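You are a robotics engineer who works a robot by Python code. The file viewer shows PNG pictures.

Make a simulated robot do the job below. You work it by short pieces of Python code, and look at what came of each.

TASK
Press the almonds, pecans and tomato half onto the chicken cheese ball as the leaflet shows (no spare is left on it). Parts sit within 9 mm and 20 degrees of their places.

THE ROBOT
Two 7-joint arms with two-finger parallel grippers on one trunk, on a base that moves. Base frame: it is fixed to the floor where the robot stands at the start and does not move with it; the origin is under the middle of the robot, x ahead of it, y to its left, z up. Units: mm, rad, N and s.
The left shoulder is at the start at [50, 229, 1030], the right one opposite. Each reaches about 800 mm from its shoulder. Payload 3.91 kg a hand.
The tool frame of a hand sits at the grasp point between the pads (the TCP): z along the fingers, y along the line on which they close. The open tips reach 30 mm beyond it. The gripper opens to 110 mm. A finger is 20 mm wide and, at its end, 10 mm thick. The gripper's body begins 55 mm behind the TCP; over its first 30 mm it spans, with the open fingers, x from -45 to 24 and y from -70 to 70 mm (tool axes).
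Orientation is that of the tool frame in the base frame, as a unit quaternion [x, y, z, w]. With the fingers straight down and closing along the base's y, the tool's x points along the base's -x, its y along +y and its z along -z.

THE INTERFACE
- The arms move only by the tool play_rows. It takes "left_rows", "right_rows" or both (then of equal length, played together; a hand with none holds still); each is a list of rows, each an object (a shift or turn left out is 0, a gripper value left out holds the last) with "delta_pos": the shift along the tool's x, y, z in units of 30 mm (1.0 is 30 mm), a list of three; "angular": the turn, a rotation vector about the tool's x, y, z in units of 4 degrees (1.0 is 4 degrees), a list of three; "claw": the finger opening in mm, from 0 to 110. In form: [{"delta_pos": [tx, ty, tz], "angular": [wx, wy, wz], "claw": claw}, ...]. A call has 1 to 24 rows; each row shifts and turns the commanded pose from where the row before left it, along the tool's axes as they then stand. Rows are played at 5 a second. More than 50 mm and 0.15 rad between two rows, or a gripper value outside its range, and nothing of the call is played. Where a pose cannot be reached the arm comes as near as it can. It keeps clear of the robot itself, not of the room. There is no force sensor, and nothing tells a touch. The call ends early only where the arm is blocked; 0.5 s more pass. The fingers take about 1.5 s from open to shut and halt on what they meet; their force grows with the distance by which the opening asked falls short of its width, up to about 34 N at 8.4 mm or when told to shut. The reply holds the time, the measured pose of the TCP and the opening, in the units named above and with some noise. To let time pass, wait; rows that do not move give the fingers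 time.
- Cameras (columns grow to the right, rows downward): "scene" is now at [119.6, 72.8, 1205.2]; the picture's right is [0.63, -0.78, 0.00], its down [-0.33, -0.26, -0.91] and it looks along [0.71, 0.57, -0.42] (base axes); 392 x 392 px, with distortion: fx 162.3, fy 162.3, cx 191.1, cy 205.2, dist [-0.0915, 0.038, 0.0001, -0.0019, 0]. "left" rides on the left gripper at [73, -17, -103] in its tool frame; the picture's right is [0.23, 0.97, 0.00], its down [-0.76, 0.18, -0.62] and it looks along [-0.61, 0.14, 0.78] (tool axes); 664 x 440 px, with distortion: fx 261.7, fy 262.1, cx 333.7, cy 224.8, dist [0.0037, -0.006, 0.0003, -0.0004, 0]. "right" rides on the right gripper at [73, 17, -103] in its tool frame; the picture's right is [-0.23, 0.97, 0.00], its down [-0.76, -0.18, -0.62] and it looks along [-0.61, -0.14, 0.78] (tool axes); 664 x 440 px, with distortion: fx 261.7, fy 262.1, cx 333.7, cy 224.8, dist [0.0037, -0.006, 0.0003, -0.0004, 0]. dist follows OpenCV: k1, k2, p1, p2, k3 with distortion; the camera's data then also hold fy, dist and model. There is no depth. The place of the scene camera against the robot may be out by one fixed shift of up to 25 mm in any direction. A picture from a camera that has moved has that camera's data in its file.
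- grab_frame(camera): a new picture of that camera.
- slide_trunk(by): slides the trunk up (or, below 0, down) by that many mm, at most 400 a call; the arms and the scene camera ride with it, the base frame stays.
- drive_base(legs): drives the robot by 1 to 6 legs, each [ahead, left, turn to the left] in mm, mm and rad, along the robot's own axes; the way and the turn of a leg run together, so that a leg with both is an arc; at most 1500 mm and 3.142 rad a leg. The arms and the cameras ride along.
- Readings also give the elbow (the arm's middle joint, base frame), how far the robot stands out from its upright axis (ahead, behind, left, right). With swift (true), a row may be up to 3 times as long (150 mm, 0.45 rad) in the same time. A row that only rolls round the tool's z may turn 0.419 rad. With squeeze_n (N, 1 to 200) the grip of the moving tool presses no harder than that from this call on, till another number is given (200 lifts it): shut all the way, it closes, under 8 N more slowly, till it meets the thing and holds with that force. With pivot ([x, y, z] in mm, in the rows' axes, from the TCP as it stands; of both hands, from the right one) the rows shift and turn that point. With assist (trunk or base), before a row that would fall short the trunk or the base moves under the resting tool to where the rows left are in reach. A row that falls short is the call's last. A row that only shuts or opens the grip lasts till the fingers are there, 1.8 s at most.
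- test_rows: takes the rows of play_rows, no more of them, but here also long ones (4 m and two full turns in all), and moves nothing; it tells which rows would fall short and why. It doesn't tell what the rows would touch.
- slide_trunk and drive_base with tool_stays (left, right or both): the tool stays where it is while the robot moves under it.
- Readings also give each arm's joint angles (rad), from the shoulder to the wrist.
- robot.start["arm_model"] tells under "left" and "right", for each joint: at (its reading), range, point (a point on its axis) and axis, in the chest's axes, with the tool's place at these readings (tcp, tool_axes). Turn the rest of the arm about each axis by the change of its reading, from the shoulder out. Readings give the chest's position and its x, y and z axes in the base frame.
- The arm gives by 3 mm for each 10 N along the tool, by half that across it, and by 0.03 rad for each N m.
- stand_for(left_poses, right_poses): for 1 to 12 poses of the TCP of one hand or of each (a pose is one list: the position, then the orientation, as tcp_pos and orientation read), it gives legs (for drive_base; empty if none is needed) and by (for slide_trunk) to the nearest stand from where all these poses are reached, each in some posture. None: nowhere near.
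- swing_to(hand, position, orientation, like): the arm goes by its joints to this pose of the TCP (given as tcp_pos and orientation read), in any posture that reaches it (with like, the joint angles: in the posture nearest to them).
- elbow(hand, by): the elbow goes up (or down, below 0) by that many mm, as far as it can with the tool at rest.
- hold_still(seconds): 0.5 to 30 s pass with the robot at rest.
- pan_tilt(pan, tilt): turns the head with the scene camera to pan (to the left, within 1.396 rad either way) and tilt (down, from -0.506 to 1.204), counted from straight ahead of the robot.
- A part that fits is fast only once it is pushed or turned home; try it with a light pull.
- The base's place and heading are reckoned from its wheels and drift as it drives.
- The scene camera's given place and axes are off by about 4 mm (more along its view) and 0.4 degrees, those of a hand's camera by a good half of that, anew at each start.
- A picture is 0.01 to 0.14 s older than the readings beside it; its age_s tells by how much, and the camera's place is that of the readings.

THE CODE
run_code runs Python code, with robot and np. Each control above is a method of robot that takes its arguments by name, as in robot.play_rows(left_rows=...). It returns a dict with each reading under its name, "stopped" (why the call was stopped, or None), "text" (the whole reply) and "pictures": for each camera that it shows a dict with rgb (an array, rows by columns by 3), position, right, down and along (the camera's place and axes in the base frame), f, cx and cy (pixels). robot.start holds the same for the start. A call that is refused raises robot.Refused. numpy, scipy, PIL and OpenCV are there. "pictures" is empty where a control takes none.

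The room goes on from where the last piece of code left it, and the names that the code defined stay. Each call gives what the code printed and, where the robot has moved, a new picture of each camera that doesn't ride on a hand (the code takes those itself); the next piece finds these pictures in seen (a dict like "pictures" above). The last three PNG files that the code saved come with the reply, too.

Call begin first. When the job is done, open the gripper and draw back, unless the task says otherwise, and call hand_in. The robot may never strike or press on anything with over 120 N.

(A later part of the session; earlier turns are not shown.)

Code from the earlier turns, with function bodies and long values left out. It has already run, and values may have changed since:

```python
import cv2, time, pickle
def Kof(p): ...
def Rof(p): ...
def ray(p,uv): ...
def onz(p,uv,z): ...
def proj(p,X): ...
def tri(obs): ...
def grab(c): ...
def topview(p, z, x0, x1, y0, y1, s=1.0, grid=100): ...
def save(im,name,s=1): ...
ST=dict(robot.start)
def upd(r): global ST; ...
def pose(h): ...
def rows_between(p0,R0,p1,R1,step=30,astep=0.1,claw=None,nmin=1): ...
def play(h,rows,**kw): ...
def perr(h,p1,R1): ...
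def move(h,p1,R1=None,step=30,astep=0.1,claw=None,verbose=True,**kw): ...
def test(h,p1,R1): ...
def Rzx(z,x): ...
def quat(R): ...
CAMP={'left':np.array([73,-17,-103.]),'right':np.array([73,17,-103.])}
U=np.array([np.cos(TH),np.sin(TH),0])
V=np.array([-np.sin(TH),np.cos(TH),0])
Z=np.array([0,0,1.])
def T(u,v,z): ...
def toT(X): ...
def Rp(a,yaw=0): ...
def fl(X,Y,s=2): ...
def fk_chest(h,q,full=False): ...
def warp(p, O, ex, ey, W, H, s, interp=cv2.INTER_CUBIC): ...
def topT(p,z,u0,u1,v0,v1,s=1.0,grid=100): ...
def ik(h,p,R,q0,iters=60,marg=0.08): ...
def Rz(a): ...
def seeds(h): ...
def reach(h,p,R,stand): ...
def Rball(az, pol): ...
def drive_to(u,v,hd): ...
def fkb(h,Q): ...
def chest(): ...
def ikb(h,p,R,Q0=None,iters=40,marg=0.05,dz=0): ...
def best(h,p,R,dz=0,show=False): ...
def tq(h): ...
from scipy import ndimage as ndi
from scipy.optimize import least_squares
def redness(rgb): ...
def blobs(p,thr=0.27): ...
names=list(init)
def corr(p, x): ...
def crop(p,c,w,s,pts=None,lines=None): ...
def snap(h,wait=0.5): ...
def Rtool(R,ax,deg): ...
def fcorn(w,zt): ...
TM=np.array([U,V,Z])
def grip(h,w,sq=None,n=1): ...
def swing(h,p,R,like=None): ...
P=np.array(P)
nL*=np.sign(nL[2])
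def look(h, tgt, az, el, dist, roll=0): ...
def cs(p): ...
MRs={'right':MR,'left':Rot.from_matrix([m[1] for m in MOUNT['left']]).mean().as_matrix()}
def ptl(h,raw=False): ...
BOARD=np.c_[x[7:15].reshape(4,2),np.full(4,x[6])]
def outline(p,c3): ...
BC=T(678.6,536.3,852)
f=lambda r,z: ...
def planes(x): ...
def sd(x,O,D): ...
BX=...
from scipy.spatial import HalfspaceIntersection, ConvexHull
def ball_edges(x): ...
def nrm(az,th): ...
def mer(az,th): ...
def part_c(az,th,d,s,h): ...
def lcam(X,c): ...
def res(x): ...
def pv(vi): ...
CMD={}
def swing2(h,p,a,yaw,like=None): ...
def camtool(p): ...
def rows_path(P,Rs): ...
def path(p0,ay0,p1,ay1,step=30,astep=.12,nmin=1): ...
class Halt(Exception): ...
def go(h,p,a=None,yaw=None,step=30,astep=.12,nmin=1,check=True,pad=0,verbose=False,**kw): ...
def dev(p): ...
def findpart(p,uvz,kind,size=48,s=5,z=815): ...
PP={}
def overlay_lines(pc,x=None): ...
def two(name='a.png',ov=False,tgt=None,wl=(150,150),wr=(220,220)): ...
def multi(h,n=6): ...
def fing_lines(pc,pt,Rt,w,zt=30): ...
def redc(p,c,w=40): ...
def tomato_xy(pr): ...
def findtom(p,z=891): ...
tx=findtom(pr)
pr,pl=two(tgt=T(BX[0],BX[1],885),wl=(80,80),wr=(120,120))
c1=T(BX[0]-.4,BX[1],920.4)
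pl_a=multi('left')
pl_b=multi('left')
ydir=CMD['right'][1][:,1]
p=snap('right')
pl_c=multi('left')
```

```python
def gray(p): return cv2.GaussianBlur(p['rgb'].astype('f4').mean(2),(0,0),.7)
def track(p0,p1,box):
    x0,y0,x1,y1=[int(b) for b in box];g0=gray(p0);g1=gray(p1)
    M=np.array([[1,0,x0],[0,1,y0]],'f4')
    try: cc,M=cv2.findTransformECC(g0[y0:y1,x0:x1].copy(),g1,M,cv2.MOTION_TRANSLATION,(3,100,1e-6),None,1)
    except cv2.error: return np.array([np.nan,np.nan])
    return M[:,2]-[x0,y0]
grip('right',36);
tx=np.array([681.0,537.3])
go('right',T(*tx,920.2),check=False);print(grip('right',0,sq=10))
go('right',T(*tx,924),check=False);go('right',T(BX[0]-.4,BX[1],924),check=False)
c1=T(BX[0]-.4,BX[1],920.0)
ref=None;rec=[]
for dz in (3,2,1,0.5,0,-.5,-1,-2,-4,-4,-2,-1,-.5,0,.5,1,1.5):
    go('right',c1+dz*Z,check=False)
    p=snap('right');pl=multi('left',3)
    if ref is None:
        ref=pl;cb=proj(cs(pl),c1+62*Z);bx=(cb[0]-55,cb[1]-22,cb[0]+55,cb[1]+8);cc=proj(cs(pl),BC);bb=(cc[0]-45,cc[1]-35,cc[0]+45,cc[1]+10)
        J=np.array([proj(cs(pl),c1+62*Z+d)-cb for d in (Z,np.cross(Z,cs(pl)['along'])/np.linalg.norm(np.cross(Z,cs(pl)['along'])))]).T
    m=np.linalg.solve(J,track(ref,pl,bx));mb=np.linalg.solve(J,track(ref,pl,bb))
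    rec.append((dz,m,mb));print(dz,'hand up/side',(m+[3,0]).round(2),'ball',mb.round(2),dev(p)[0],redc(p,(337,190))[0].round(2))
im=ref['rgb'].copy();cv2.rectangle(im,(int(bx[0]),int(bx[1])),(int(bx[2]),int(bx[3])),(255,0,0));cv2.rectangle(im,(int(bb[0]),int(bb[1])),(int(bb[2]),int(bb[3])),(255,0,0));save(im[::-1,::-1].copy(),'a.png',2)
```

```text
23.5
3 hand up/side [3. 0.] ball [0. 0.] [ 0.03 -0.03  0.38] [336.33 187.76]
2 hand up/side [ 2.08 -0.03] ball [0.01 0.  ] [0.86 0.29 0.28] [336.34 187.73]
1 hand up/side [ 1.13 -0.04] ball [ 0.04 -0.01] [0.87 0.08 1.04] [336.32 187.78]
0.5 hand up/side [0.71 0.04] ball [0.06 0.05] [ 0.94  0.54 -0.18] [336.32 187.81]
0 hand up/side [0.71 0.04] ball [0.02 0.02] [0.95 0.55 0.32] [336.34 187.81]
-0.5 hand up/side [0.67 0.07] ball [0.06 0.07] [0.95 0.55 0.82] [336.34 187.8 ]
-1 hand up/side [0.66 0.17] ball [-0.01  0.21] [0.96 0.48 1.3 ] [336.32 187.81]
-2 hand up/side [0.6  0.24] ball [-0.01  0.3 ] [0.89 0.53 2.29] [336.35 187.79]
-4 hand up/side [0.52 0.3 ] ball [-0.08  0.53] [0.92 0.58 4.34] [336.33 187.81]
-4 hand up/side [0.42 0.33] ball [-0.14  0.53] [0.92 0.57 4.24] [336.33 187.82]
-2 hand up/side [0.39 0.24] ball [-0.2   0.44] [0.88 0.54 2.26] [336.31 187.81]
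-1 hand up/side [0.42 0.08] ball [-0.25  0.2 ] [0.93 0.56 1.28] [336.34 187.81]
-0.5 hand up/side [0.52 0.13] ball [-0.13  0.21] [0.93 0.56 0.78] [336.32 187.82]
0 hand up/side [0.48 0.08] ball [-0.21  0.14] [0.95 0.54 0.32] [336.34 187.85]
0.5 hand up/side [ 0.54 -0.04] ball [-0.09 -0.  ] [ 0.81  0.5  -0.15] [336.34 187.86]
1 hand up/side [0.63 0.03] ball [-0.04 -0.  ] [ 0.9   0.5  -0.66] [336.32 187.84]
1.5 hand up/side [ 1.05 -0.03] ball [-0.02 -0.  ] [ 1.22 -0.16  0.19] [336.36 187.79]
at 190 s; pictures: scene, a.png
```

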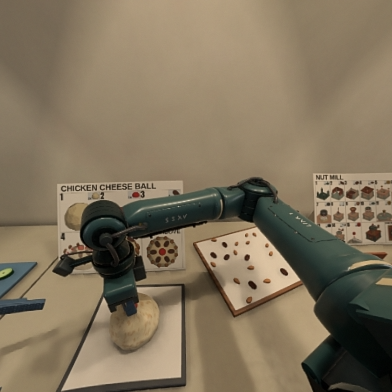

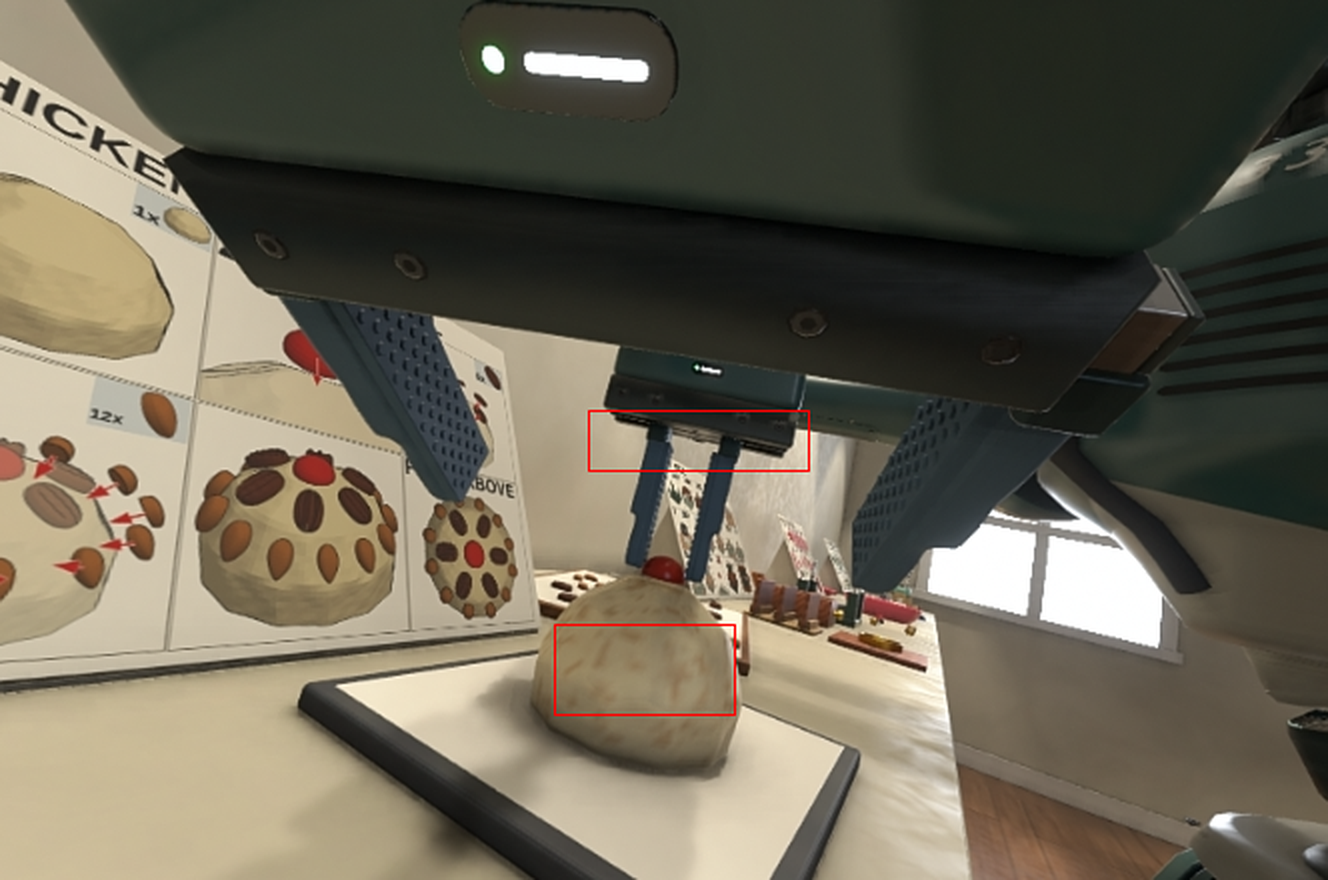

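```python
def stepz(dz,wait=.5):
    go('right',c1+dz*Z,check=False)
    p=snap('right',wait);pl=multi('left',3)
    m=np.linalg.solve(J,track(ref,pl,bx));mb=np.linalg.solve(J,track(ref,pl,bb))
    print(dz,'hand up/side',(m+[3,0]).round(2),'ball',mb.round(2),dev(p)[0],redc(p,(337,190))[0].round(2));return p,pl
for dz in (2,2.5,3,4,5,4,3,2,1.5,1,1.5,2,3): stepz(dz)
```

```text
2 hand up/side [ 1.05 -0.04] ball [ 0.03 -0.03] [ 1.21 -0.17 -0.31] [336.33 187.79]
2.5 hand up/side [ 1.98 -0.03] ball [-0.    0.03] [0.97 0.57 0.68] [336.33 187.8 ]
3 hand up/side [ 1.97 -0.06] ball [ 0.01 -0.02] [0.96 0.57 0.18] [336.31 187.77]
4 hand up/side [ 3.24 -0.15] ball [ 0.02 -0.  ] [-0.69  0.02 -0.44] [336.29 187.79]
5 hand up/side [ 4.04 -0.13] ball [0.01 0.01] [ 1.76 -0.05 -0.6 ] [336.29 187.83]
4 hand up/side [ 3.17 -0.14] ball [ 0.04 -0.02] [1.06 0.09 1.37] [336.33 187.83]
3 hand up/side [ 2.27 -0.12] ball [ 0.03 -0.02] [ 1.05  0.23 -1.1 ] [336.34 187.76]
2 hand up/side [ 1.3  -0.12] ball [ 0.03 -0.03] [ 0.98  0.03 -0.42] [336.31 187.77]
1.5 hand up/side [ 1.34 -0.11] ball [ 0.06 -0.01] [ 1.07 -0.01  0.08] [336.34 187.77]
1 hand up/side [ 0.64 -0.03] ball [0.06 0.  ] [ 1.27 -0.44 -0.81] [336.35 187.82]
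1.5 hand up/side [ 0.64 -0.04] ball [ 0.06 -0.03] [ 1.27 -0.42 -1.32] [336.32 187.8 ]
2 hand up/side [ 1.52 -0.03] ball [ 0.03 -0.02] [ 2.51 -1.04 -0.56] [336.32 187.75]
3 hand up/side [ 2.44 -0.06] ball [ 0.04 -0.03] [ 0.6  -0.5  -0.74] [336.35 187.79]
at 202 s; pictures: scene
```

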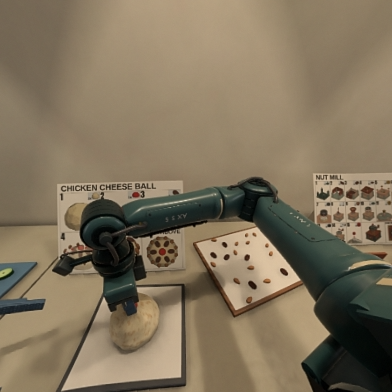

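```python
print(grip('right',0,sq=15))
for dz in (1,-2,-4,-6): stepz(dz)
stepz(-6,3)
for dz in (-3,0,1.2,2.4,3.6): stepz(dz)
```

```text
23.5
1 hand up/side [ 0.63 -0.03] ball [ 0.03 -0.  ] [ 1.48 -0.12  0.24] [336.31 187.81]
-2 hand up/side [ 0.74 -0.13] ball [-0.1   0.22] [0.09 0.92 2.53] [336.26 187.88]
-4 hand up/side [0.59 0.03] ball [-0.19  0.49] [0.07 0.92 4.5 ] [336.26 187.99]
-6 hand up/side [0.39 0.12] ball [-0.33  0.64] [0.07 0.22 6.66] [336.25 188.  ]
-6 hand up/side [0.18 0.16] ball [-0.43  0.66] [0.07 0.36 6.61] [336.25 188.13]
-3 hand up/side [ 0.2  -0.12] ball [-0.48  0.35] [0.09 0.31 3.67] [336.27 188.09]
0 hand up/side [0.45 0.82] ball [-0.25  0.07] [1.98 1.85 0.76] [336.27 188.08]
1.2 hand up/side [1.61 0.81] ball [-0.05  0.08] [0.21 0.48 0.51] [336.26 188.1 ]
2.4 hand up/side [ 2.63 -0.16] ball [-0.12  0.07] [-0.21  0.07  0.71] [336.27 188.11]
3.6 hand up/side [3.44 0.76] ball [0.   0.05] [0.82 1.31 0.47] [336.27 188.13]
at 214 s; pictures: scene
```

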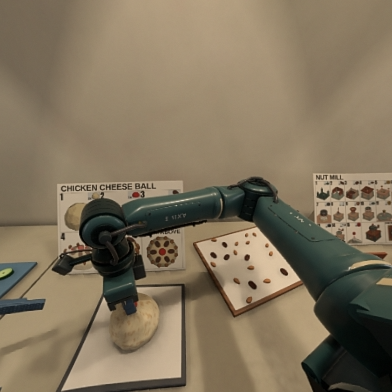

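```python
def cmdcam(p):
    # the picture with the camera placed by the commanded pose (the readings are coarse)
    pc,Rc=CMD[p['h']];q=dict(p);q['position']=pc+Rc@CAMP[p['h']];q['right'],q['down'],q['along']=(Rc@MRs[p['h']]).T;return q
def ltom(pl): return redc(pl,proj(cs(pl),T(BX[0],BX[1],893)),16)[0].round(2)
go('right',c1-2*Z,step=2,check=False);robot.hold_still(seconds=1)
grip('right',36);pl=multi('left');print('released',ltom(pl))
go('right',c1+25*Z,step=10,check=False);pl=multi('left');print('up',ltom(pl))
grip('right',0,sq=10)
ztop=887.5+13.1+30.5
go('right',T(BX[0],BX[1],ztop+3),step=5,check=False);p=snap('right');print(dev(p))
go('right',T(BX[0],BX[1],ztop-3.5),step=1.5,check=False);p=snap('right',2);print(dev(p));pl1=multi('left');print('pressed',ltom(pl1))
go('right',T(BX[0],BX[1],ztop+12),step=16,check=False);p=snap('right');pl=multi('left');print('up',ltom(pl))
grip('right',38);p=snap('right');print(findtom(p),findtom(cmdcam(p)))
go('right',c1+0.8*Z-2.5*ydir,step=6,check=False);p=snap('right');pl2=multi('left');print('beside',ltom(pl2),redc(p,(337,190))[0])
print(grip('right',0,sq=1,n=2))
p=snap('right');pl3=multi('left');print('nudged',ltom(pl3),redc(p,(337,190))[0],ST['right_opening'])
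save(np.hstack([crop(q,proj(cs(q),T(BX[0],BX[1],890)),(54,54),8)[::-1,::-1] for q in (pl1,pl2,pl3)]),'a.png')
```

```text
released [332.49 152.28]
up [332.42 152.1 ]
(array([1.41, 0.61, 0.21]), array([ 0.04,  0.08, -0.08]))
(array([ 0.14, -0.31,  2.87]), array([ 0.01,  0.1 , -0.19]))
pressed [332.6  152.13]
up [332.3  152.17]
[679.259 536.725] [678.071 535.808]
beside [332.36 152.32] [340.856 185.974]
24.1
nudged [330.11 151.75] [336.102 187.056] 24.1
at 232 s; pictures: scene, a.png
```

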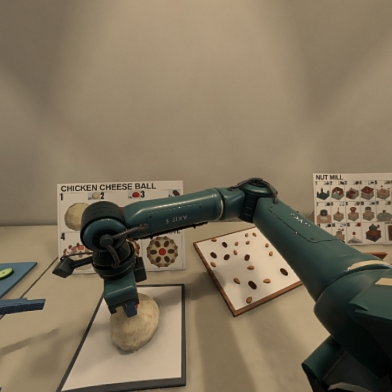

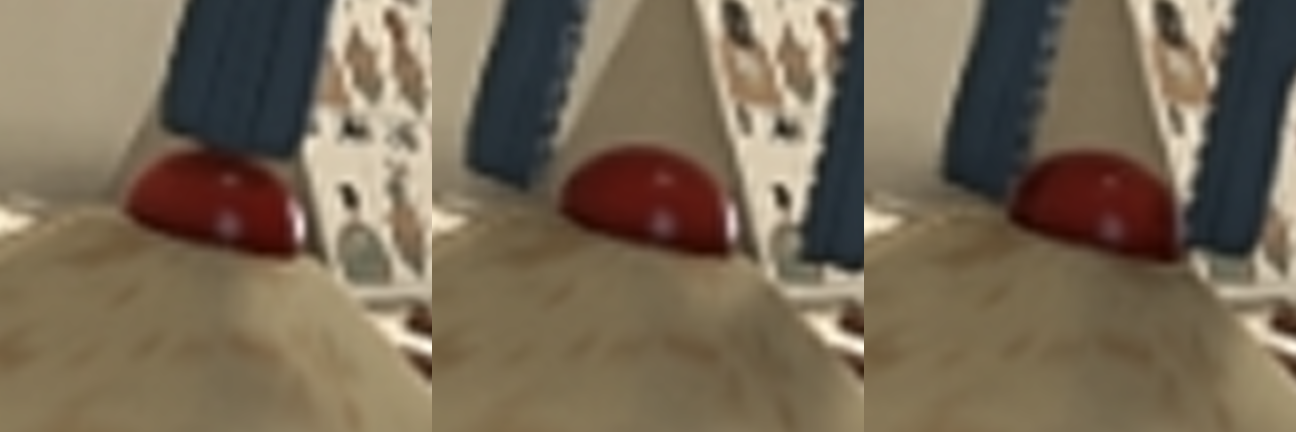

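```python
def seat_tomato(w=36):
    grip('right',0,sq=10)
    go('right',CMD['right'][0]+3*Z,check=False);go('right',c1+3*Z,check=False)
    go('right',c1-3*Z,step=1.5,check=False);robot.hold_still(seconds=1.5)
    grip('right',w)
seat_tomato()
go('right',c1+0.8*Z,step=5,check=False)
go('right',c1+0.8*Z-2.5*ydir,step=6,check=False)
p0=multi('right');fb1=(292,178,306,200);fb2=(362,165,385,190)
def tomtrack(p): return track(p0,p,(326,165,356,185))[0]
save(crop(p0,(337,185),(140,100),6,[([(326,165),(356,185)],(0,255,0))]),'a.png')
t0_=redc(p0,(337,190))[0]
for w in np.arange(32,27.9,-.25):
    grip('right',w,sq=3);robot.hold_still(seconds=.5);p=multi('right',3)
    g=p['rgb'][168:174,345:385].astype(float).mean((0,2));j=np.argmax(g<(g.max()+g.min())/2)
    print(w,ST['right_opening'],'tomato',(redc(p,(337,190))[0]-t0_).round(2),round(float(tomtrack(p)),2))
```

```text
32.0 31.8 tomato [ 0.37 -0.82] 0.46
31.75 31.8 tomato [ 0.4 -0.8] 0.43
31.5 31.8 tomato [ 0.35 -0.86] 0.43
31.25 31.8 tomato [ 0.34 -0.84] 0.44
31.0 31.8 tomato [ 0.36 -0.82] 0.47
30.75 31.8 tomato [ 0.34 -0.83] 0.46
30.5 31.6 tomato [ 0.34 -0.82] 0.46
30.25 29.1 tomato [-0.16 -0.69] -0.01
30.0 30.0 tomato [-0.01 -0.71] -0.02
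29.75 30.0 tomato [ 0.   -0.73] -0.03
29.5 30.0 tomato [-0.   -0.72] 0.02
29.25 30.0 tomato [-0.02 -0.72] 0.02
29.0 30.0 tomato [ 0.01 -0.72] -0.01
28.75 30.0 tomato [ 0.   -0.72] -0.02
28.5 26.4 tomato [ 0.28 -0.19] 0.29
28.25 28.4 tomato [-0.36 -0.02] -0.34
28.0 28.4 tomato [-0.34 -0.06] -0.31
at 253 s; pictures: scene, a.png
```

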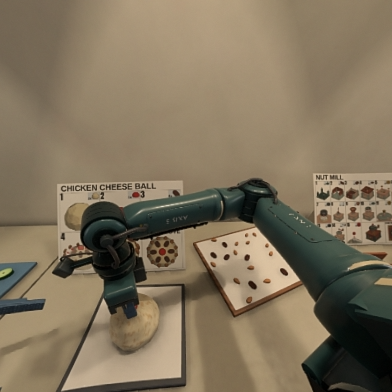

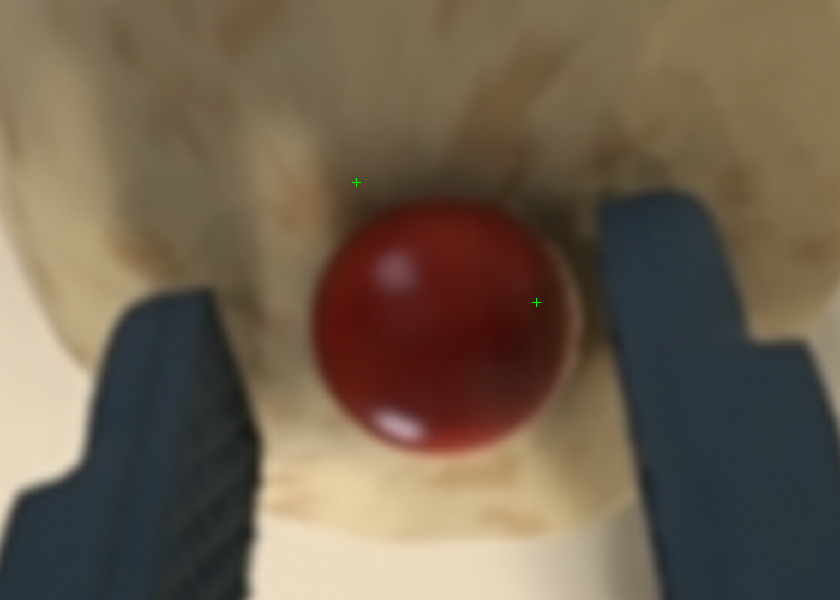

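```python
def rep(tag):
    upd(robot.hold_still(seconds=1));p=multi('right',4);pl=multi('left',4)
    print(tag,ST['right_opening'],'tomato in R',(redc(p,(337,190))[0]-t0_).round(2),'ball in R',track(p0,p,(270,90,400,150)).round(2),'tomato in L',ltom(pl),dev(p)[0]);return p
ims=[rep('28')]
grip('right',36,sq=3);ims.append(rep('36'))
grip('right',28,sq=3);ims.append(rep('28'))
grip('right',36,sq=3);ims.append(rep('36'))
save(np.vstack([np.hstack([crop(q,(337,185),(110,80),6) for q in ims[i:i+2]]) for i in (0,2)]),'a.png')
```

```text
28 28.4 tomato in R [-0.35 -0.06] ball in R [0.2  0.02] tomato in L [331.27 152.1 ] [-0.82  2.08 -0.22]
36 36.4 tomato in R [-0.25 -0.03] ball in R [0.06 0.23] tomato in L [331.45 152.1 ] [-0.8   2.08 -0.12]
28 29.0 tomato in R [-0.31 -0.03] ball in R [0.2  0.02] tomato in L [331.41 152.11] [-0.8   2.08 -0.22]
36 36.4 tomato in R [-0.18 -0.03] ball in R [0.07 0.24] tomato in L [331.49 152.13] [-0.8   2.08 -0.12]
at 259 s; pictures: scene, a.png
```

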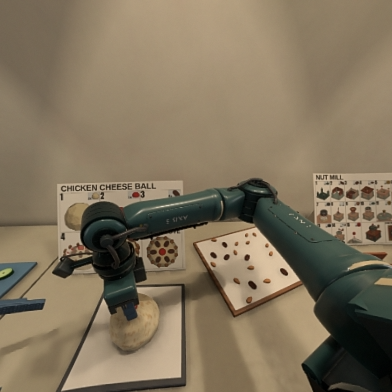

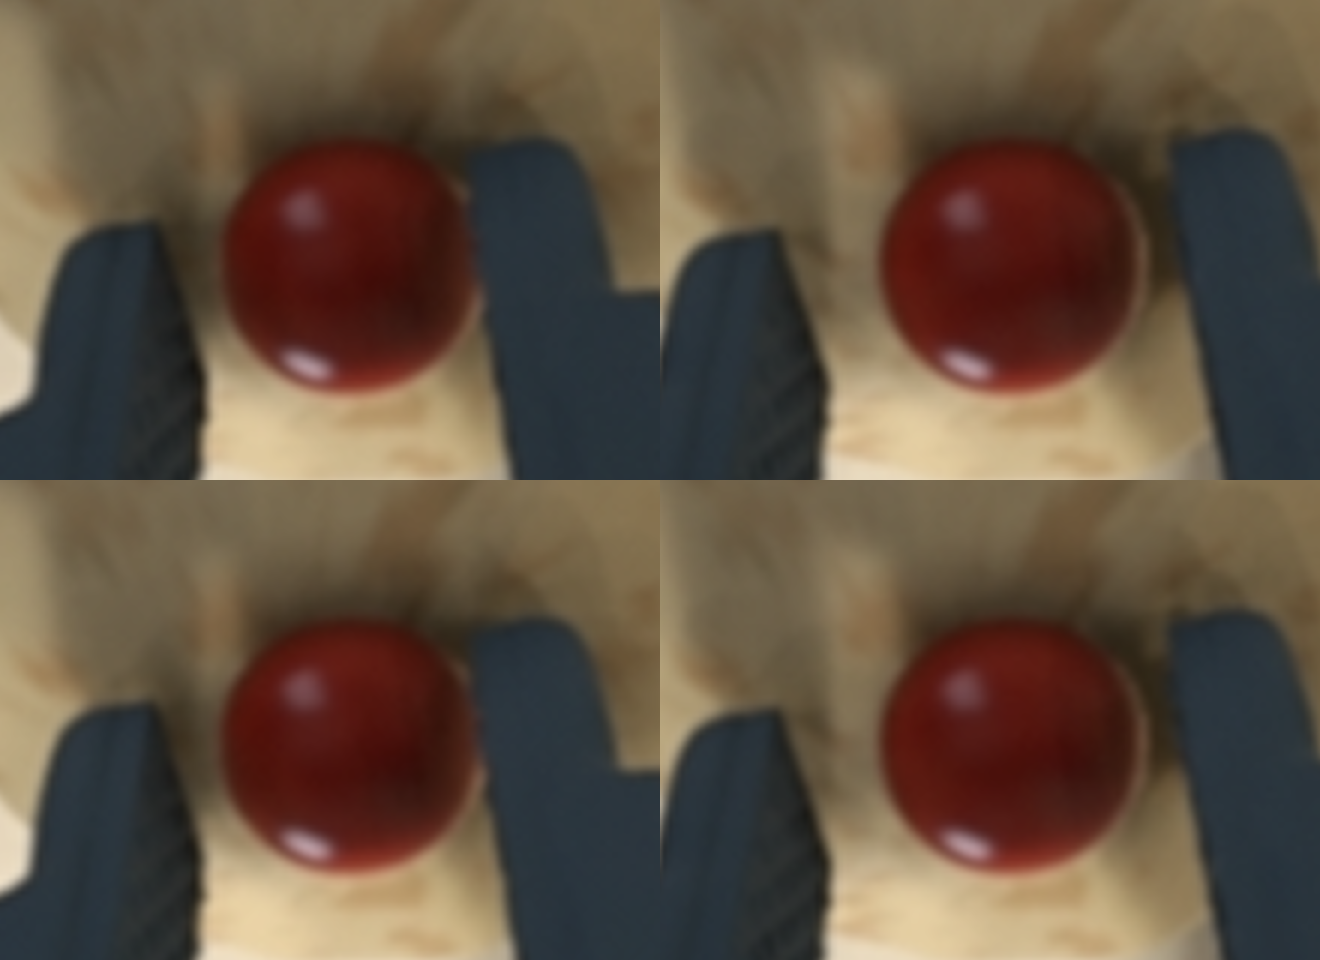

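```python
ims=[]
for w in (27,36,26,36):
    print(grip('right',w,sq=1));ims.append(rep(str(w)))
save(np.vstack([np.hstack([crop(q,(337,185),(110,80),6) for q in ims[i:i+2]]) for i in (0,2)]),'a.png')
```

```text
26.0
27 26.4 tomato in R [-2.05  0.16] ball in R [-1.23  0.25] tomato in L [330.94 152.02] [0.65 0.35 0.03]
36.4
36 36.4 tomato in R [-1.44 -1.18] ball in R [-1.14 -1.41] tomato in L [331.04 152.01] [ 0.84 -0.34 -1.49]
24.8
26 25.2 tomato in R [-3.26 -0.28] ball in R [-2.71 -0.75] tomato in L [330.16 151.78] [ 0.75 -0.09  0.1 ]
36.1
36 36.1 tomato in R [-3.05 -0.2 ] ball in R [-2.79 -0.4 ] tomato in L [330.26 151.82] [ 0.68 -0.06  0.1 ]
at 266 s; pictures: scene, a.png
```

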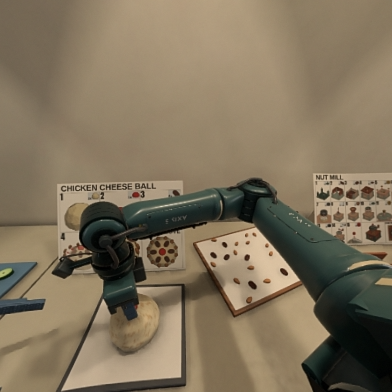

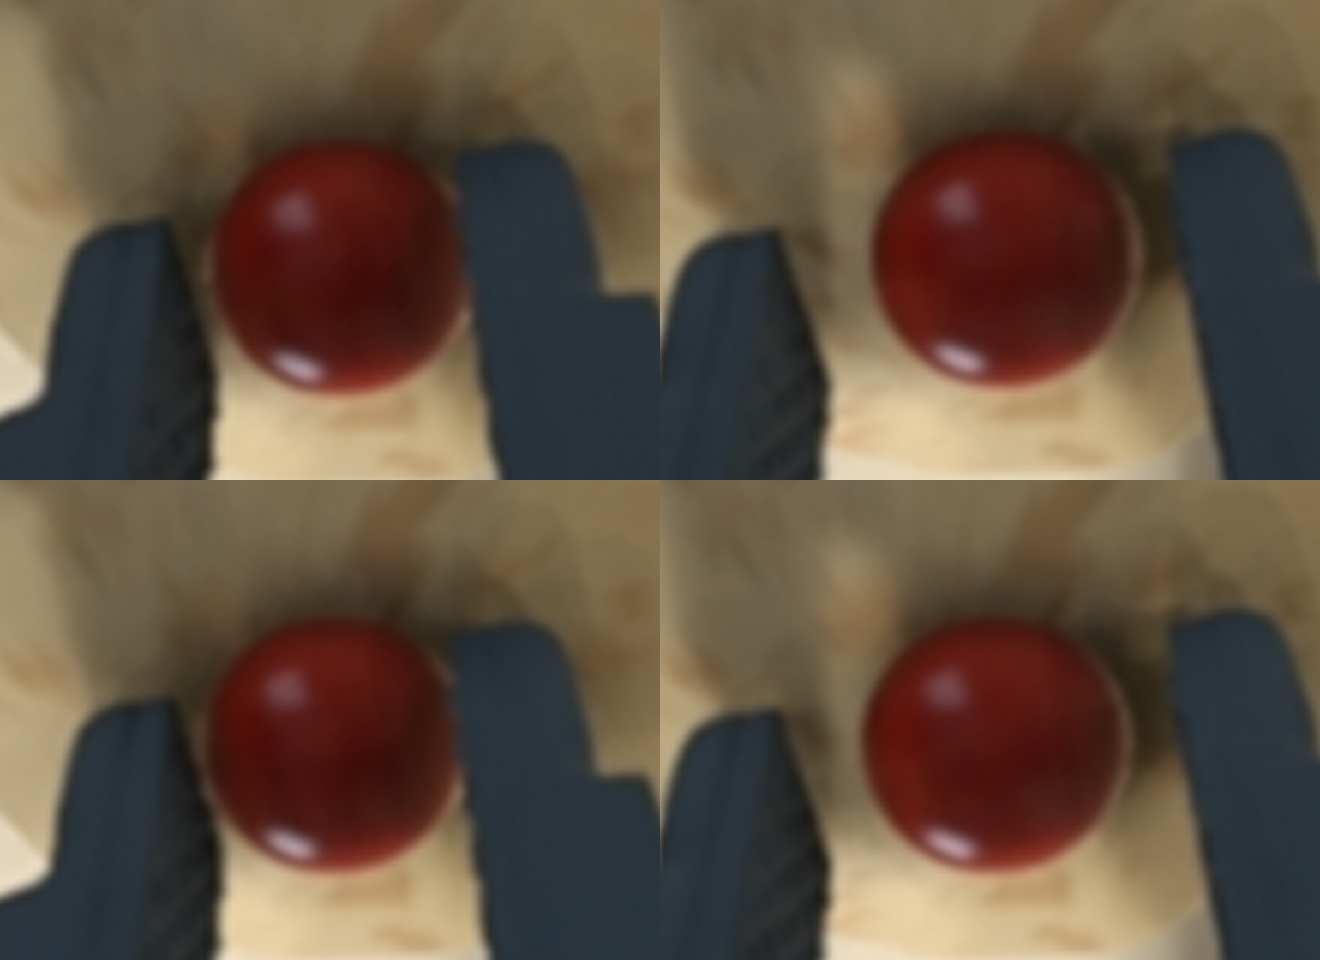

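```python
pl=multi('left')
bc1=proj(cs(ref),T(*BOARD[0]));bc3=proj(cs(ref),T(*BOARD[3]))
boxes={'ball':bb,'board0':(bc1[0]-20,bc1[1]-14,bc1[0]+25,bc1[1]+14),'board3':(bc3[0]-16,bc3[1]-14,bc3[0]+16,bc3[1]+14),'leaflet':(420,130,470,190)}
for nm,q in (('pl_a',pl_a),('pl_b',pl_b),('pl_c',pl_c),('ref',ref),('pl1',pl1),('pl2',pl2),('pl3',pl3),('now',pl)):
    print(nm,{k:track(ref,q,b).round(2).tolist() for k,b in boxes.items()},'tomato',ltom(q))
cc=proj(cs(ref),BC+15*Z)
save(np.hstack([crop(q,cc,(130,130),5,None,overlay_lines(cs(ref)))[::-1,::-1] for q in (ref,pl)]),'a.png')
```

```text
pl_a {'ball': [-0.35, -0.22], 'board0': [0.35, -0.21], 'board3': [0.18, -0.02], 'leaflet': [0.21, -0.13]} tomato [332.39 152.13]
pl_b {'ball': [-0.61, -0.4], 'board0': [0.05, -0.14], 'board3': [0.01, -0.07], 'leaflet': [0.02, -0.08]} tomato [332.25 152.22]
pl_c {'ball': [0.01, 0.18], 'board0': [0.06, -0.06], 'board3': [0.0, -0.02], 'leaflet': [0.0, -0.05]} tomato [334.74 152.96]
ref {'ball': [0.0, 0.0], 'board0': [0.0, 0.0], 'board3': [0.0, 0.0], 'leaflet': [0.0, 0.0]} tomato [331.27 154.39]
pl1 {'ball': [0.35, -0.07], 'board0': [0.37, -0.2], 'board3': [0.2, -0.02], 'leaflet': [0.23, -0.11]} tomato [332.6  152.13]
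pl2 {'ball': [-0.08, -0.14], 'board0': [0.06, -0.03], 'board3': [0.01, -0.03], 'leaflet': [-0.0, -0.01]} tomato [332.36 152.32]
pl3 {'ball': [-0.45, -0.26], 'board0': [0.08, -0.04], 'board3': [0.02, -0.01], 'leaflet': [0.02, -0.03]} tomato [330.11 151.75]
now {'ball': [-2.09, -0.76], 'board0': [0.05, -0.01], 'board3': [0.01, -0.02], 'leaflet': [0.03, -0.02]} tomato [330.26 151.82]
at 266 s; pictures: a.png
```

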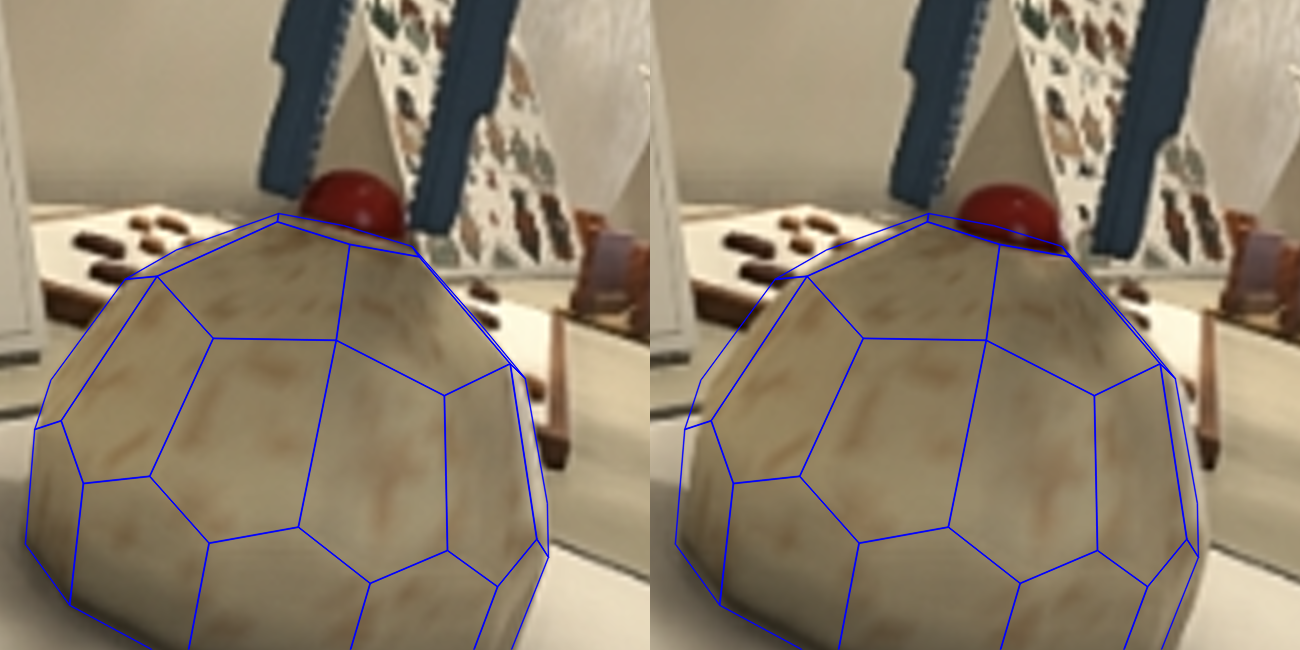

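```python
go('right',c1+25*Z,step=10,check=False)
grip('right',70,sq=10)
BP=np.array([BX[0],BX[1],BX[2]])   # u, v, phase of the ball
def bx_of(bp): x=BX.copy();x[:3]=bp;return x
def sil_points(pc,bp,step=3):
    Vx=np.concatenate([v for n,v in ball_edges(bx_of(bp))])@TM
    uv=proj(pc,Vx);h=ConvexHull(uv).vertices;out=[]
    for i,j in zip(h,np.roll(h,-1)):
        L=np.linalg.norm(uv[j]-uv[i])
        if L<2: continue
        t=(uv[j]-uv[i])/L;n=np.array([t[1],-t[0]])
        if n@(uv[i]-uv[h].mean(0))<0: n=-n
        for s_ in np.arange(step/2,L,step)/L: out.append((Vx[i]+(Vx[j]-Vx[i])*s_,n))
    return np.array([o[0] for o in out]),np.array([o[1] for o in out])
def edge_obs(p,pc,bp,rng=5):
    X,N=sil_points(pc,bp);uv=proj(pc,X);f=cv2.GaussianBlur(p['rgb'].astype('f4'),(0,0),.7)+4
    red=(f[...,0]-f[...,2])/(f[...,0]+f[...,2]);rg=(f[...,0]-f[...,1])/(f[...,0]+f[...,1]);s_=np.arange(-rng-3,rng+3.01,.25);o=[]
    for x,n,q in zip(X,N,uv):
        L=q+s_[:,None]*n
        if L[:,1].min()<1 or L[:,0].min()<1 or L[:,0].max()>662: continue
        v=ndi.map_coordinates(red,L[:,::-1].T,order=1);w=ndi.map_coordinates(rg,L[:,::-1].T,order=1)
        if v.min()<0.0 or w.max()>.13 or v[:4].mean()<.16 or v[-4:].mean()>v[:4].mean()-.04: continue
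        g=ndi.gaussian_filter1d(v,3,order=1);j=12+np.argmin(g[12:-12])
        if j in(12,len(g)-13): continue
        o.append((x,n,L[j]))
    return o
def fit_sil(views,bp,it=3,show=None):
    bp=np.array(bp,float)
    for k in range(it):
        O=[edge_obs(p,pc,bp,6 if k==0 else 3) for p,pc in views]
        def res(d):
            r=[]
            for (p,pc),o in zip(views,O):
                if not o: continue
                X=np.array([a[0] for a in o]);N=np.array([a[1] for a in o]);Q=np.array([a[2] for a in o])
                r.append(((proj(pc,X+d[0]*U+d[1]*V)-Q)*N).sum(1)+d[2])
            return np.r_[np.concatenate(r),d[2]*3]
        s=least_squares(res,[0,0,0],loss='soft_l1',f_scale=.5);bp[:2]+=s.x[:2]
    if show:
        save(np.hstack([crop(p,proj(pc,T(bp[0],bp[1],850)),(200,200),3,[([a[2] for a in o],(255,0,0))] if o else None,overlay_lines(pc,bx_of(bp)))[::-1,::-1] for (p,pc),o in zip(views,O)]),show)
    return bp,[len(o) for o in O],np.median(np.abs(s.fun)).round(2),s.x[2].round(2)
R=Rp(-15,-1.2);go('right',T(BX[0],BX[1],1085)-R@CAMP['right'],-15,-1.2)
p=snap('right');print(dev(p))
print(fit_sil([(p,cs(p))],BP));r=fit_sil([(p,cs(cmdcam(p)))],BP,show='a.png');print(r)
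print(findtom(p,888.5),findtom(cmdcam(p),888.5))
TOP0=p
```

```text
(array([0.21, 0.09, 0.47]), array([ 0.19, -0.17,  0.04]))
(array([676.925, 535.875,  -0.949]), [128], np.float64(0.3), np.float64(0.45))
(array([676.939, 536.233,  -0.949]), [128], np.float64(0.37), np.float64(0.37))
[677.002 535.14 ] [676.904 535.246]
at 269 s; pictures: scene, a.png
```

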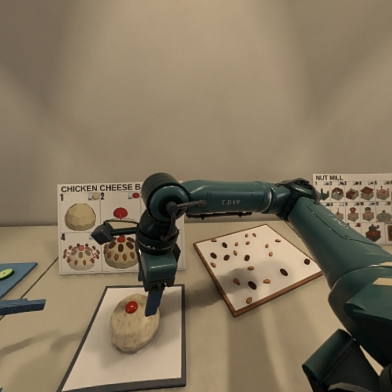

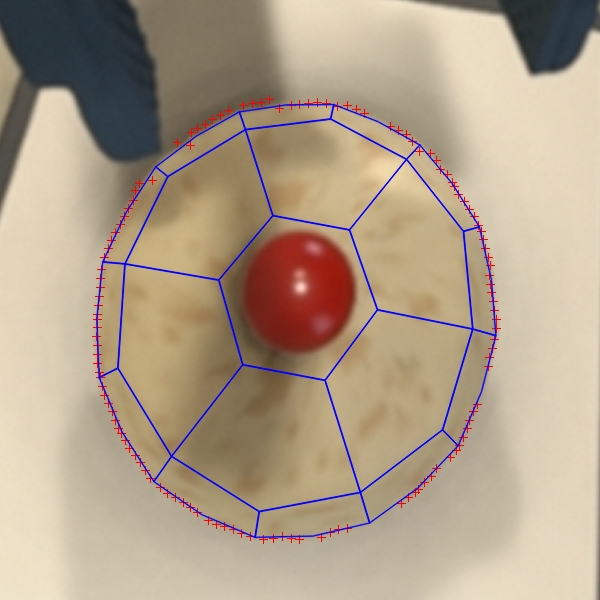

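```python
BP=np.array([676.9,536.1,-0.95]);ZT=813.2
DIM={'P':(14.5,8.7,8.5),'A':(12,6.6,7.5)}
def place_frame(kind,az,bp=None):
    bp=BP if bp is None else bp
    th,d,s_=(BX[4],BX[5],1.75) if kind=='P' else (BX[6],BX[7],1.65)
    a=az+bp[2];o=np.array([bp[0],bp[1],835])+nrm(a,th)*d+mer(a,th)*s_
    return o@TM,mer(a,th)@TM,nrm(a,th)@TM,th,np.radians(a)
def grasp(o,ex,ez,th,az,side,al,cx,h):
    # side +1: camera on the down-slope side. The lowest fingertip edge lies at cx along the part, h above its base.
    a_=np.radians(al);zt=np.sin(a_)*ex-np.cos(a_)*ez;w=np.cos(a_)*ex+np.sin(a_)*ez
    p=o+cx*ex+h*ez+10*w-30*zt
    ay=(th-al,az+np.pi) if side>0 else (al-th,az)
    assert np.allclose(Rp(*ay)[:,2],zt,atol=1e-6)
    return p,ay
def pick_pose(c,az,side,al,cx,h): return grasp(T(c[0],c[1],ZT),np.cos(az)*U+np.sin(az)*V,Z,0,az,side,al,cx,h)
def place_pose(kind,az,side,al,cx,h,bp=None): return grasp(*place_frame(kind,az,bp),side,al,cx,h)
def part_cloud(kind,o,ex,ez):
    L,W,H=DIM[kind];ey=np.cross(ez,ex);u,v=np.meshgrid(np.linspace(0,2*np.pi,32),np.linspace(0,np.pi/2,6))
    k=np.cos(v)**.7
    return o+np.outer(L*np.cos(u)*k,ex)+np.outer(W*np.sin(u)*k,ey)+np.outer(H*np.sin(v),ez)
def boxd(Q,lo,hi): 
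    d=np.maximum(np.array(lo)-Q,Q-np.array(hi));return (np.linalg.norm(np.maximum(d,0),axis=1)+np.minimum(d.max(1),0)).min()
def hand_clear(Xs,p,R,w):
    Q=(Xs-p)@R;Qa=Q.copy();Qa[:,1]=np.abs(Qa[:,1])
    return min(boxd(Qa,(-10,w/2,8),(10,w/2+11,30)),boxd(Qa,(-11,w/2,-55),(11,w/2+17,9)),boxd(Q,(-45,-70,-130),(26,70,-55)))
def others(kind,az,kinds='PA'):
    C=[part_cloud(k,*place_frame(k,a)[:3]) for k,As in(('P',range(30,360,60)),('A',range(15,360,30))) for a in As if (k,a)!=(kind,az) and k in kinds]
    u,v=np.meshgrid(np.linspace(0,2*np.pi,24),np.linspace(0,np.pi/2,6))
    C.append(T(BP[0],BP[1],887.5)+13.1*np.c_[(np.cos(u)*np.cos(v)).ravel(),(np.sin(u)*np.cos(v)).ravel(),np.sin(v).ravel()])
    return np.concatenate(C)
def leaf_clear(p,R):
    # camera housing and wrist against the leaflet's face
    out=[]
    for c,r in((p+R@CAMP['right']-R[:,2]*5,38),(p-R[:,2]*190,55),(p+R@[-45,70,-70],5),(p+R@[-45,-70,-70],5)):
        q=toT(c);d=(c-c0L)@nL;side=max(405-q[1],0)
        out.append(np.hypot(max(d,0),side)-r if d>0 or side>0 else d-r)
    return min(out)
c0L=P.mean(0)
for al,cx in((0,-10),(0,-6),(15,-4),(15,-2),(25,-2),(35,0)):
    p,ay=place_pose('P',90,1,al,cx,1.6);print('pecan',al,cx,[round(hand_clear(others('P',90,'P'),p,Rp(*ay),w),1) for w in(17,22,25)])
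for al,cx in((30,-3),(35,-2.5),(40,-2),(45,-2),(50,-2)):
    p,ay=place_pose('A',75,1,al,cx,1.6);print('almond',al,cx,[round(hand_clear(others('A',75),p,Rp(*ay),w),1) for w in(13,17,20)])
for az in range(30,360,60):
    s_=''
    for side in(1,-1):
        for al in(0,15,25):
            p,ay=place_pose('P',az,side,al,-3,1.6);R=Rp(*ay);s_+=f' {side:+d}/{al}: {best("right",p,R)[1]:.2f} ({leaf_clear(p,R):.0f})'
    print(az,s_)
```

```text
pecan 0 -10 [np.float64(4.0), np.float64(2.9), np.float64(2.3)]
pecan 0 -6 [np.float64(5.9), np.float64(4.9), np.float64(4.5)]
pecan 15 -4 [np.float64(7.1), np.float64(6.0), np.float64(5.7)]
pecan 15 -2 [np.float64(8.4), np.float64(7.4), np.float64(6.8)]
pecan 25 -2 [np.float64(8.4), np.float64(7.4), np.float64(6.8)]
pecan 35 0 [np.float64(9.9), np.float64(8.7), np.float64(8.2)]
almond 30 -3 [np.float64(4.3), np.float64(3.1), np.float64(2.0)]
almond 35 -2.5 [np.float64(4.3), np.float64(3.1), np.float64(1.9)]
almond 40 -2 [np.float64(4.3), np.float64(3.1), np.float64(1.9)]
almond 45 -2 [np.float64(4.3), np.float64(3.1), np.float64(1.9)]
almond 50 -2 [np.float64(4.3), np.float64(3.1), np.float64(1.9)]
30  +1/0: 0.41 (35) +1/15: 0.50 (70) +1/25: 0.65 (94) -1/0: 0.39 (73) -1/15: 0.52 (98) -1/25: 0.64 (115)
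90  +1/0: 0.19 (159) +1/15: 0.37 (169) +1/25: 0.48 (168) -1/0: 0.10 (139) -1/15: 0.22 (152) -1/25: 0.27 (159)
150  +1/0: 0.22 (240) +1/15: 0.39 (221) +1/25: 0.52 (207) -1/0: 0.11 (269) -1/15: 0.25 (240) -1/25: 0.36 (218)
210  +1/0: 0.05 (244) +1/15: 0.17 (225) +1/25: 0.27 (210) -1/0: 0.05 (255) -1/15: 0.17 (226) -1/25: 0.27 (203)
270  +1/0: 0.07 (169) +1/15: 0.18 (170) +1/25: 0.28 (169) -1/0: 0.07 (145) -1/15: 0.18 (157) -1/25: 0.28 (163)
330  +1/0: 0.70 (54) +1/15: 0.61 (88) +1/25: 0.57 (112) -1/0: 0.70 (73) -1/15: 0.61 (97) -1/25: 0.57 (115)
at 269 s; pictures: none, as the robot has not moved
```

```python
LEFT=[n for n in names if n!='T']
def tray_cloud(skip):
    return np.concatenate([part_cloud(n[0],T(*PP[n]['c'],ZT),np.cos(PP[n]['az'])*U+np.sin(PP[n]['az'])*V,Z) for n in LEFT if n!=skip])
for n in LEFT:
    s_=''
    for flip,side in(((0,1),(np.pi,1)) if n[0]=='P' else ((0,1),(0,-1))):
        for al in((20,) if n[0]=='P' else (30,40,48)):
            p,ay=pick_pose(PP[n]['c'],PP[n]['az']+flip,side,al,-2,1.6);R=Rp(*ay)
            s_+=f' | {flip:.0f}{side:+d}/{al}: {best("right",p,R)[1]:.2f} L{leaf_clear(p,R):.0f} n{hand_clear(tray_cloud(n),p,R,28 if n[0]=="P" else 24):.0f}'
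    print(n,s_)
for az in range(15,360,30):
    s_=''
    for side in(1,-1):
        for al in(30,40,48):
            p,ay=place_pose('A',az,side,al,-2,1.6);R=Rp(*ay);s_+=f' {side:+d}/{al}: {best("right",p,R)[1]:.2f} ({leaf_clear(p,R):.0f})'
    print(az,s_)
```

```text
A0  | 0+1/30: 0.00 L137 n20 | 0+1/40: 0.00 L130 n23 | 0+1/48: 0.05 L124 n25 | 0-1/30: 0.00 L162 n20 | 0-1/40: 0.07 L154 n23 | 0-1/48: 0.12 L146 n25
A1  | 0+1/30: 0.39 L70 n12 | 0+1/40: 0.20 L36 n16 | 0+1/48: 0.16 L14 n18 | 0-1/30: 0.36 L60 n12 | 0-1/40: 0.26 L36 n16 | 0-1/48: 0.25 L14 n18
A2  | 0+1/30: 0.47 L240 n30 | 0+1/40: 0.56 L265 n32 | 0+1/48: 0.64 L284 n27 | 0-1/30: 0.47 L253 n30 | 0-1/40: 0.56 L272 n32 | 0-1/48: 0.64 L286 n33
A3  | 0+1/30: 0.64 L189 n11 | 0+1/40: 0.72 L214 n11 | 0+1/48: 0.80 L234 n11 | 0-1/30: 0.64 L207 n11 | 0-1/40: 0.72 L226 n11 | 0-1/48: 0.80 L241 n11
A4  | 0+1/30: 0.28 L83 n9 | 0+1/40: 0.22 L108 n12 | 0+1/48: 0.19 L127 n13 | 0-1/30: 0.28 L100 n9 | 0-1/40: 0.22 L116 n12 | 0-1/48: 0.19 L128 n13
A5  | 0+1/30: 0.38 L133 n6 | 0+1/40: 0.29 L135 n6 | 0+1/48: 0.05 L136 n5 | 0-1/30: 0.38 L108 n6 | 0-1/40: 0.29 L114 n6 | 0-1/48: 0.05 L120 n5
A6  | 0+1/30: 0.46 L199 n13 | 0+1/40: 0.39 L191 n16 | 0+1/48: 0.29 L186 n18 | 0-1/30: 0.46 L187 n13 | 0-1/40: 0.39 L177 n16 | 0-1/48: 0.27 L170 n18
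A7  | 0+1/30: 0.61 L205 n21 | 0+1/40: 0.42 L198 n18 | 0+1/48: 0.31 L194 n15 | 0-1/30: 0.61 L194 n21 | 0-1/40: 0.41 L186 n18 | 0-1/48: 0.22 L181 n15
A8  | 0+1/30: 0.62 L89 n13 | 0+1/40: 0.50 L83 n15 | 0+1/48: 0.37 L79 n12 | 0-1/30: 0.62 L82 n13 | 0-1/40: 0.48 L74 n15 | 0-1/48: 0.32 L69 n12
A9  | 0+1/30: 0.54 L116 n15 | 0+1/40: 0.46 L94 n18 | 0+1/48: 0.39 L78 n16 | 0-1/30: 0.53 L94 n15 | 0-1/40: 0.46 L83 n18 | 0-1/48: 0.33 L77 n16
A10  | 0+1/30: 0.70 L146 n7 | 0+1/40: 0.52 L131 n10 | 0+1/48: 0.36 L121 n12 | 0-1/30: 0.70 L132 n7 | 0-1/40: 0.52 L124 n10 | 0-1/48: 0.32 L120 n12
A11  | 0+1/30: 0.00 L200 n5 | 0+1/40: 0.00 L198 n5 | 0+1/48: 0.00 L197 n4 | 0-1/30: 0.00 L215 n5 | 0-1/40: 0.00 L208 n5 | 0-1/48: 0.00 L203 n4
A12  | 0+1/30: 0.41 L221 n37 | 0+1/40: 0.32 L189 n32 | 0+1/48: 0.27 L167 n25 | 0-1/30: 0.43 L220 n37 | 0-1/40: 0.36 L189 n32 | 0-1/48: 0.30 L167 n27
A13  | 0+1/30: 0.90 L74 n23 | 0+1/40: 1.03 L102 n20 | 0+1/48: 1.07 L123 n16 | 0-1/30: 0.85 L105 n23 | 0-1/40: 1.01 L125 n20 | 0-1/48: 1.07 L140 n16
P0  | 0+1/20: 0.43 L128 n12 | 3+1/20: 0.00 L195 n9
P1  | 0+1/20: 0.24 L232 n40 | 3+1/20: 0.30 L302 n39
P2  | 0+1/20: 0.53 L43 n15 | 3+1/20: 0.64 L88 n8
P3  | 0+1/20: 0.57 L159 n11 | 3+1/20: 0.45 L118 n11
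P4  | 0+1/20: 0.59 L329 n71 | 3+1/20: 0.60 L368 n84
P5  | 0+1/20: 0.29 L60 n15 | 3+1/20: 0.70 L96 n13
P6  | 0+1/20: 0.30 L-4 n8 | 3+1/20: 0.52 L59 n18
15  +1/30: 0.45 (-12) +1/40: 0.54 (11) +1/48: 0.62 (30) -1/30: 0.45 (34) -1/40: 0.50 (59) -1/48: 0.57 (73)
45  +1/30: 0.24 (25) +1/40: 0.38 (45) +1/48: 0.47 (62) -1/30: 0.25 (48) -1/40: 0.35 (63) -1/48: 0.48 (75)
75  +1/30: 0.12 (98) +1/40: 0.25 (114) +1/48: 0.33 (126) -1/30: 0.11 (92) -1/40: 0.24 (103) -1/48: 0.33 (111)
105  +1/30: 0.07 (174) +1/40: 0.20 (172) +1/48: 0.31 (170) -1/30: 0.00 (162) -1/40: 0.00 (168) -1/48: 0.00 (173)
135  +1/30: 0.10 (223) +1/40: 0.21 (214) +1/48: 0.32 (206) -1/30: 0.00 (239) -1/40: 0.06 (242) -1/48: 0.09 (242)
165  +1/30: 0.17 (270) +1/40: 0.29 (257) +1/48: 0.38 (245) -1/30: 0.13 (282) -1/40: 0.22 (262) -1/48: 0.29 (244)
195  +1/30: 0.17 (274) +1/40: 0.18 (261) +1/48: 0.22 (249) -1/30: 0.17 (276) -1/40: 0.18 (255) -1/48: 0.22 (237)
225  +1/30: 0.00 (227) +1/40: 0.00 (218) +1/48: 0.05 (210) -1/30: 0.00 (247) -1/40: 0.00 (236) -1/48: 0.05 (222)
255  +1/30: 0.00 (178) +1/40: 0.00 (176) +1/48: 0.06 (173) -1/30: 0.00 (173) -1/40: 0.00 (177) -1/48: 0.06 (180)
285  +1/30: 0.16 (139) +1/40: 0.00 (145) +1/48: 0.00 (148) -1/30: 0.20 (98) -1/40: 0.21 (108) -1/48: 0.24 (116)
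315  +1/30: 0.59 (55) +1/40: 0.54 (73) +1/48: 0.51 (88) -1/30: 0.59 (51) -1/40: 0.54 (65) -1/48: 0.51 (77)
345  +1/30: 0.68 (-2) +1/40: 0.72 (20) +1/48: 0.72 (40) -1/30: 0.67 (36) -1/40: 0.72 (57) -1/48: 0.65 (72)
at 269 s; pictures: none, as the robot has not moved
```

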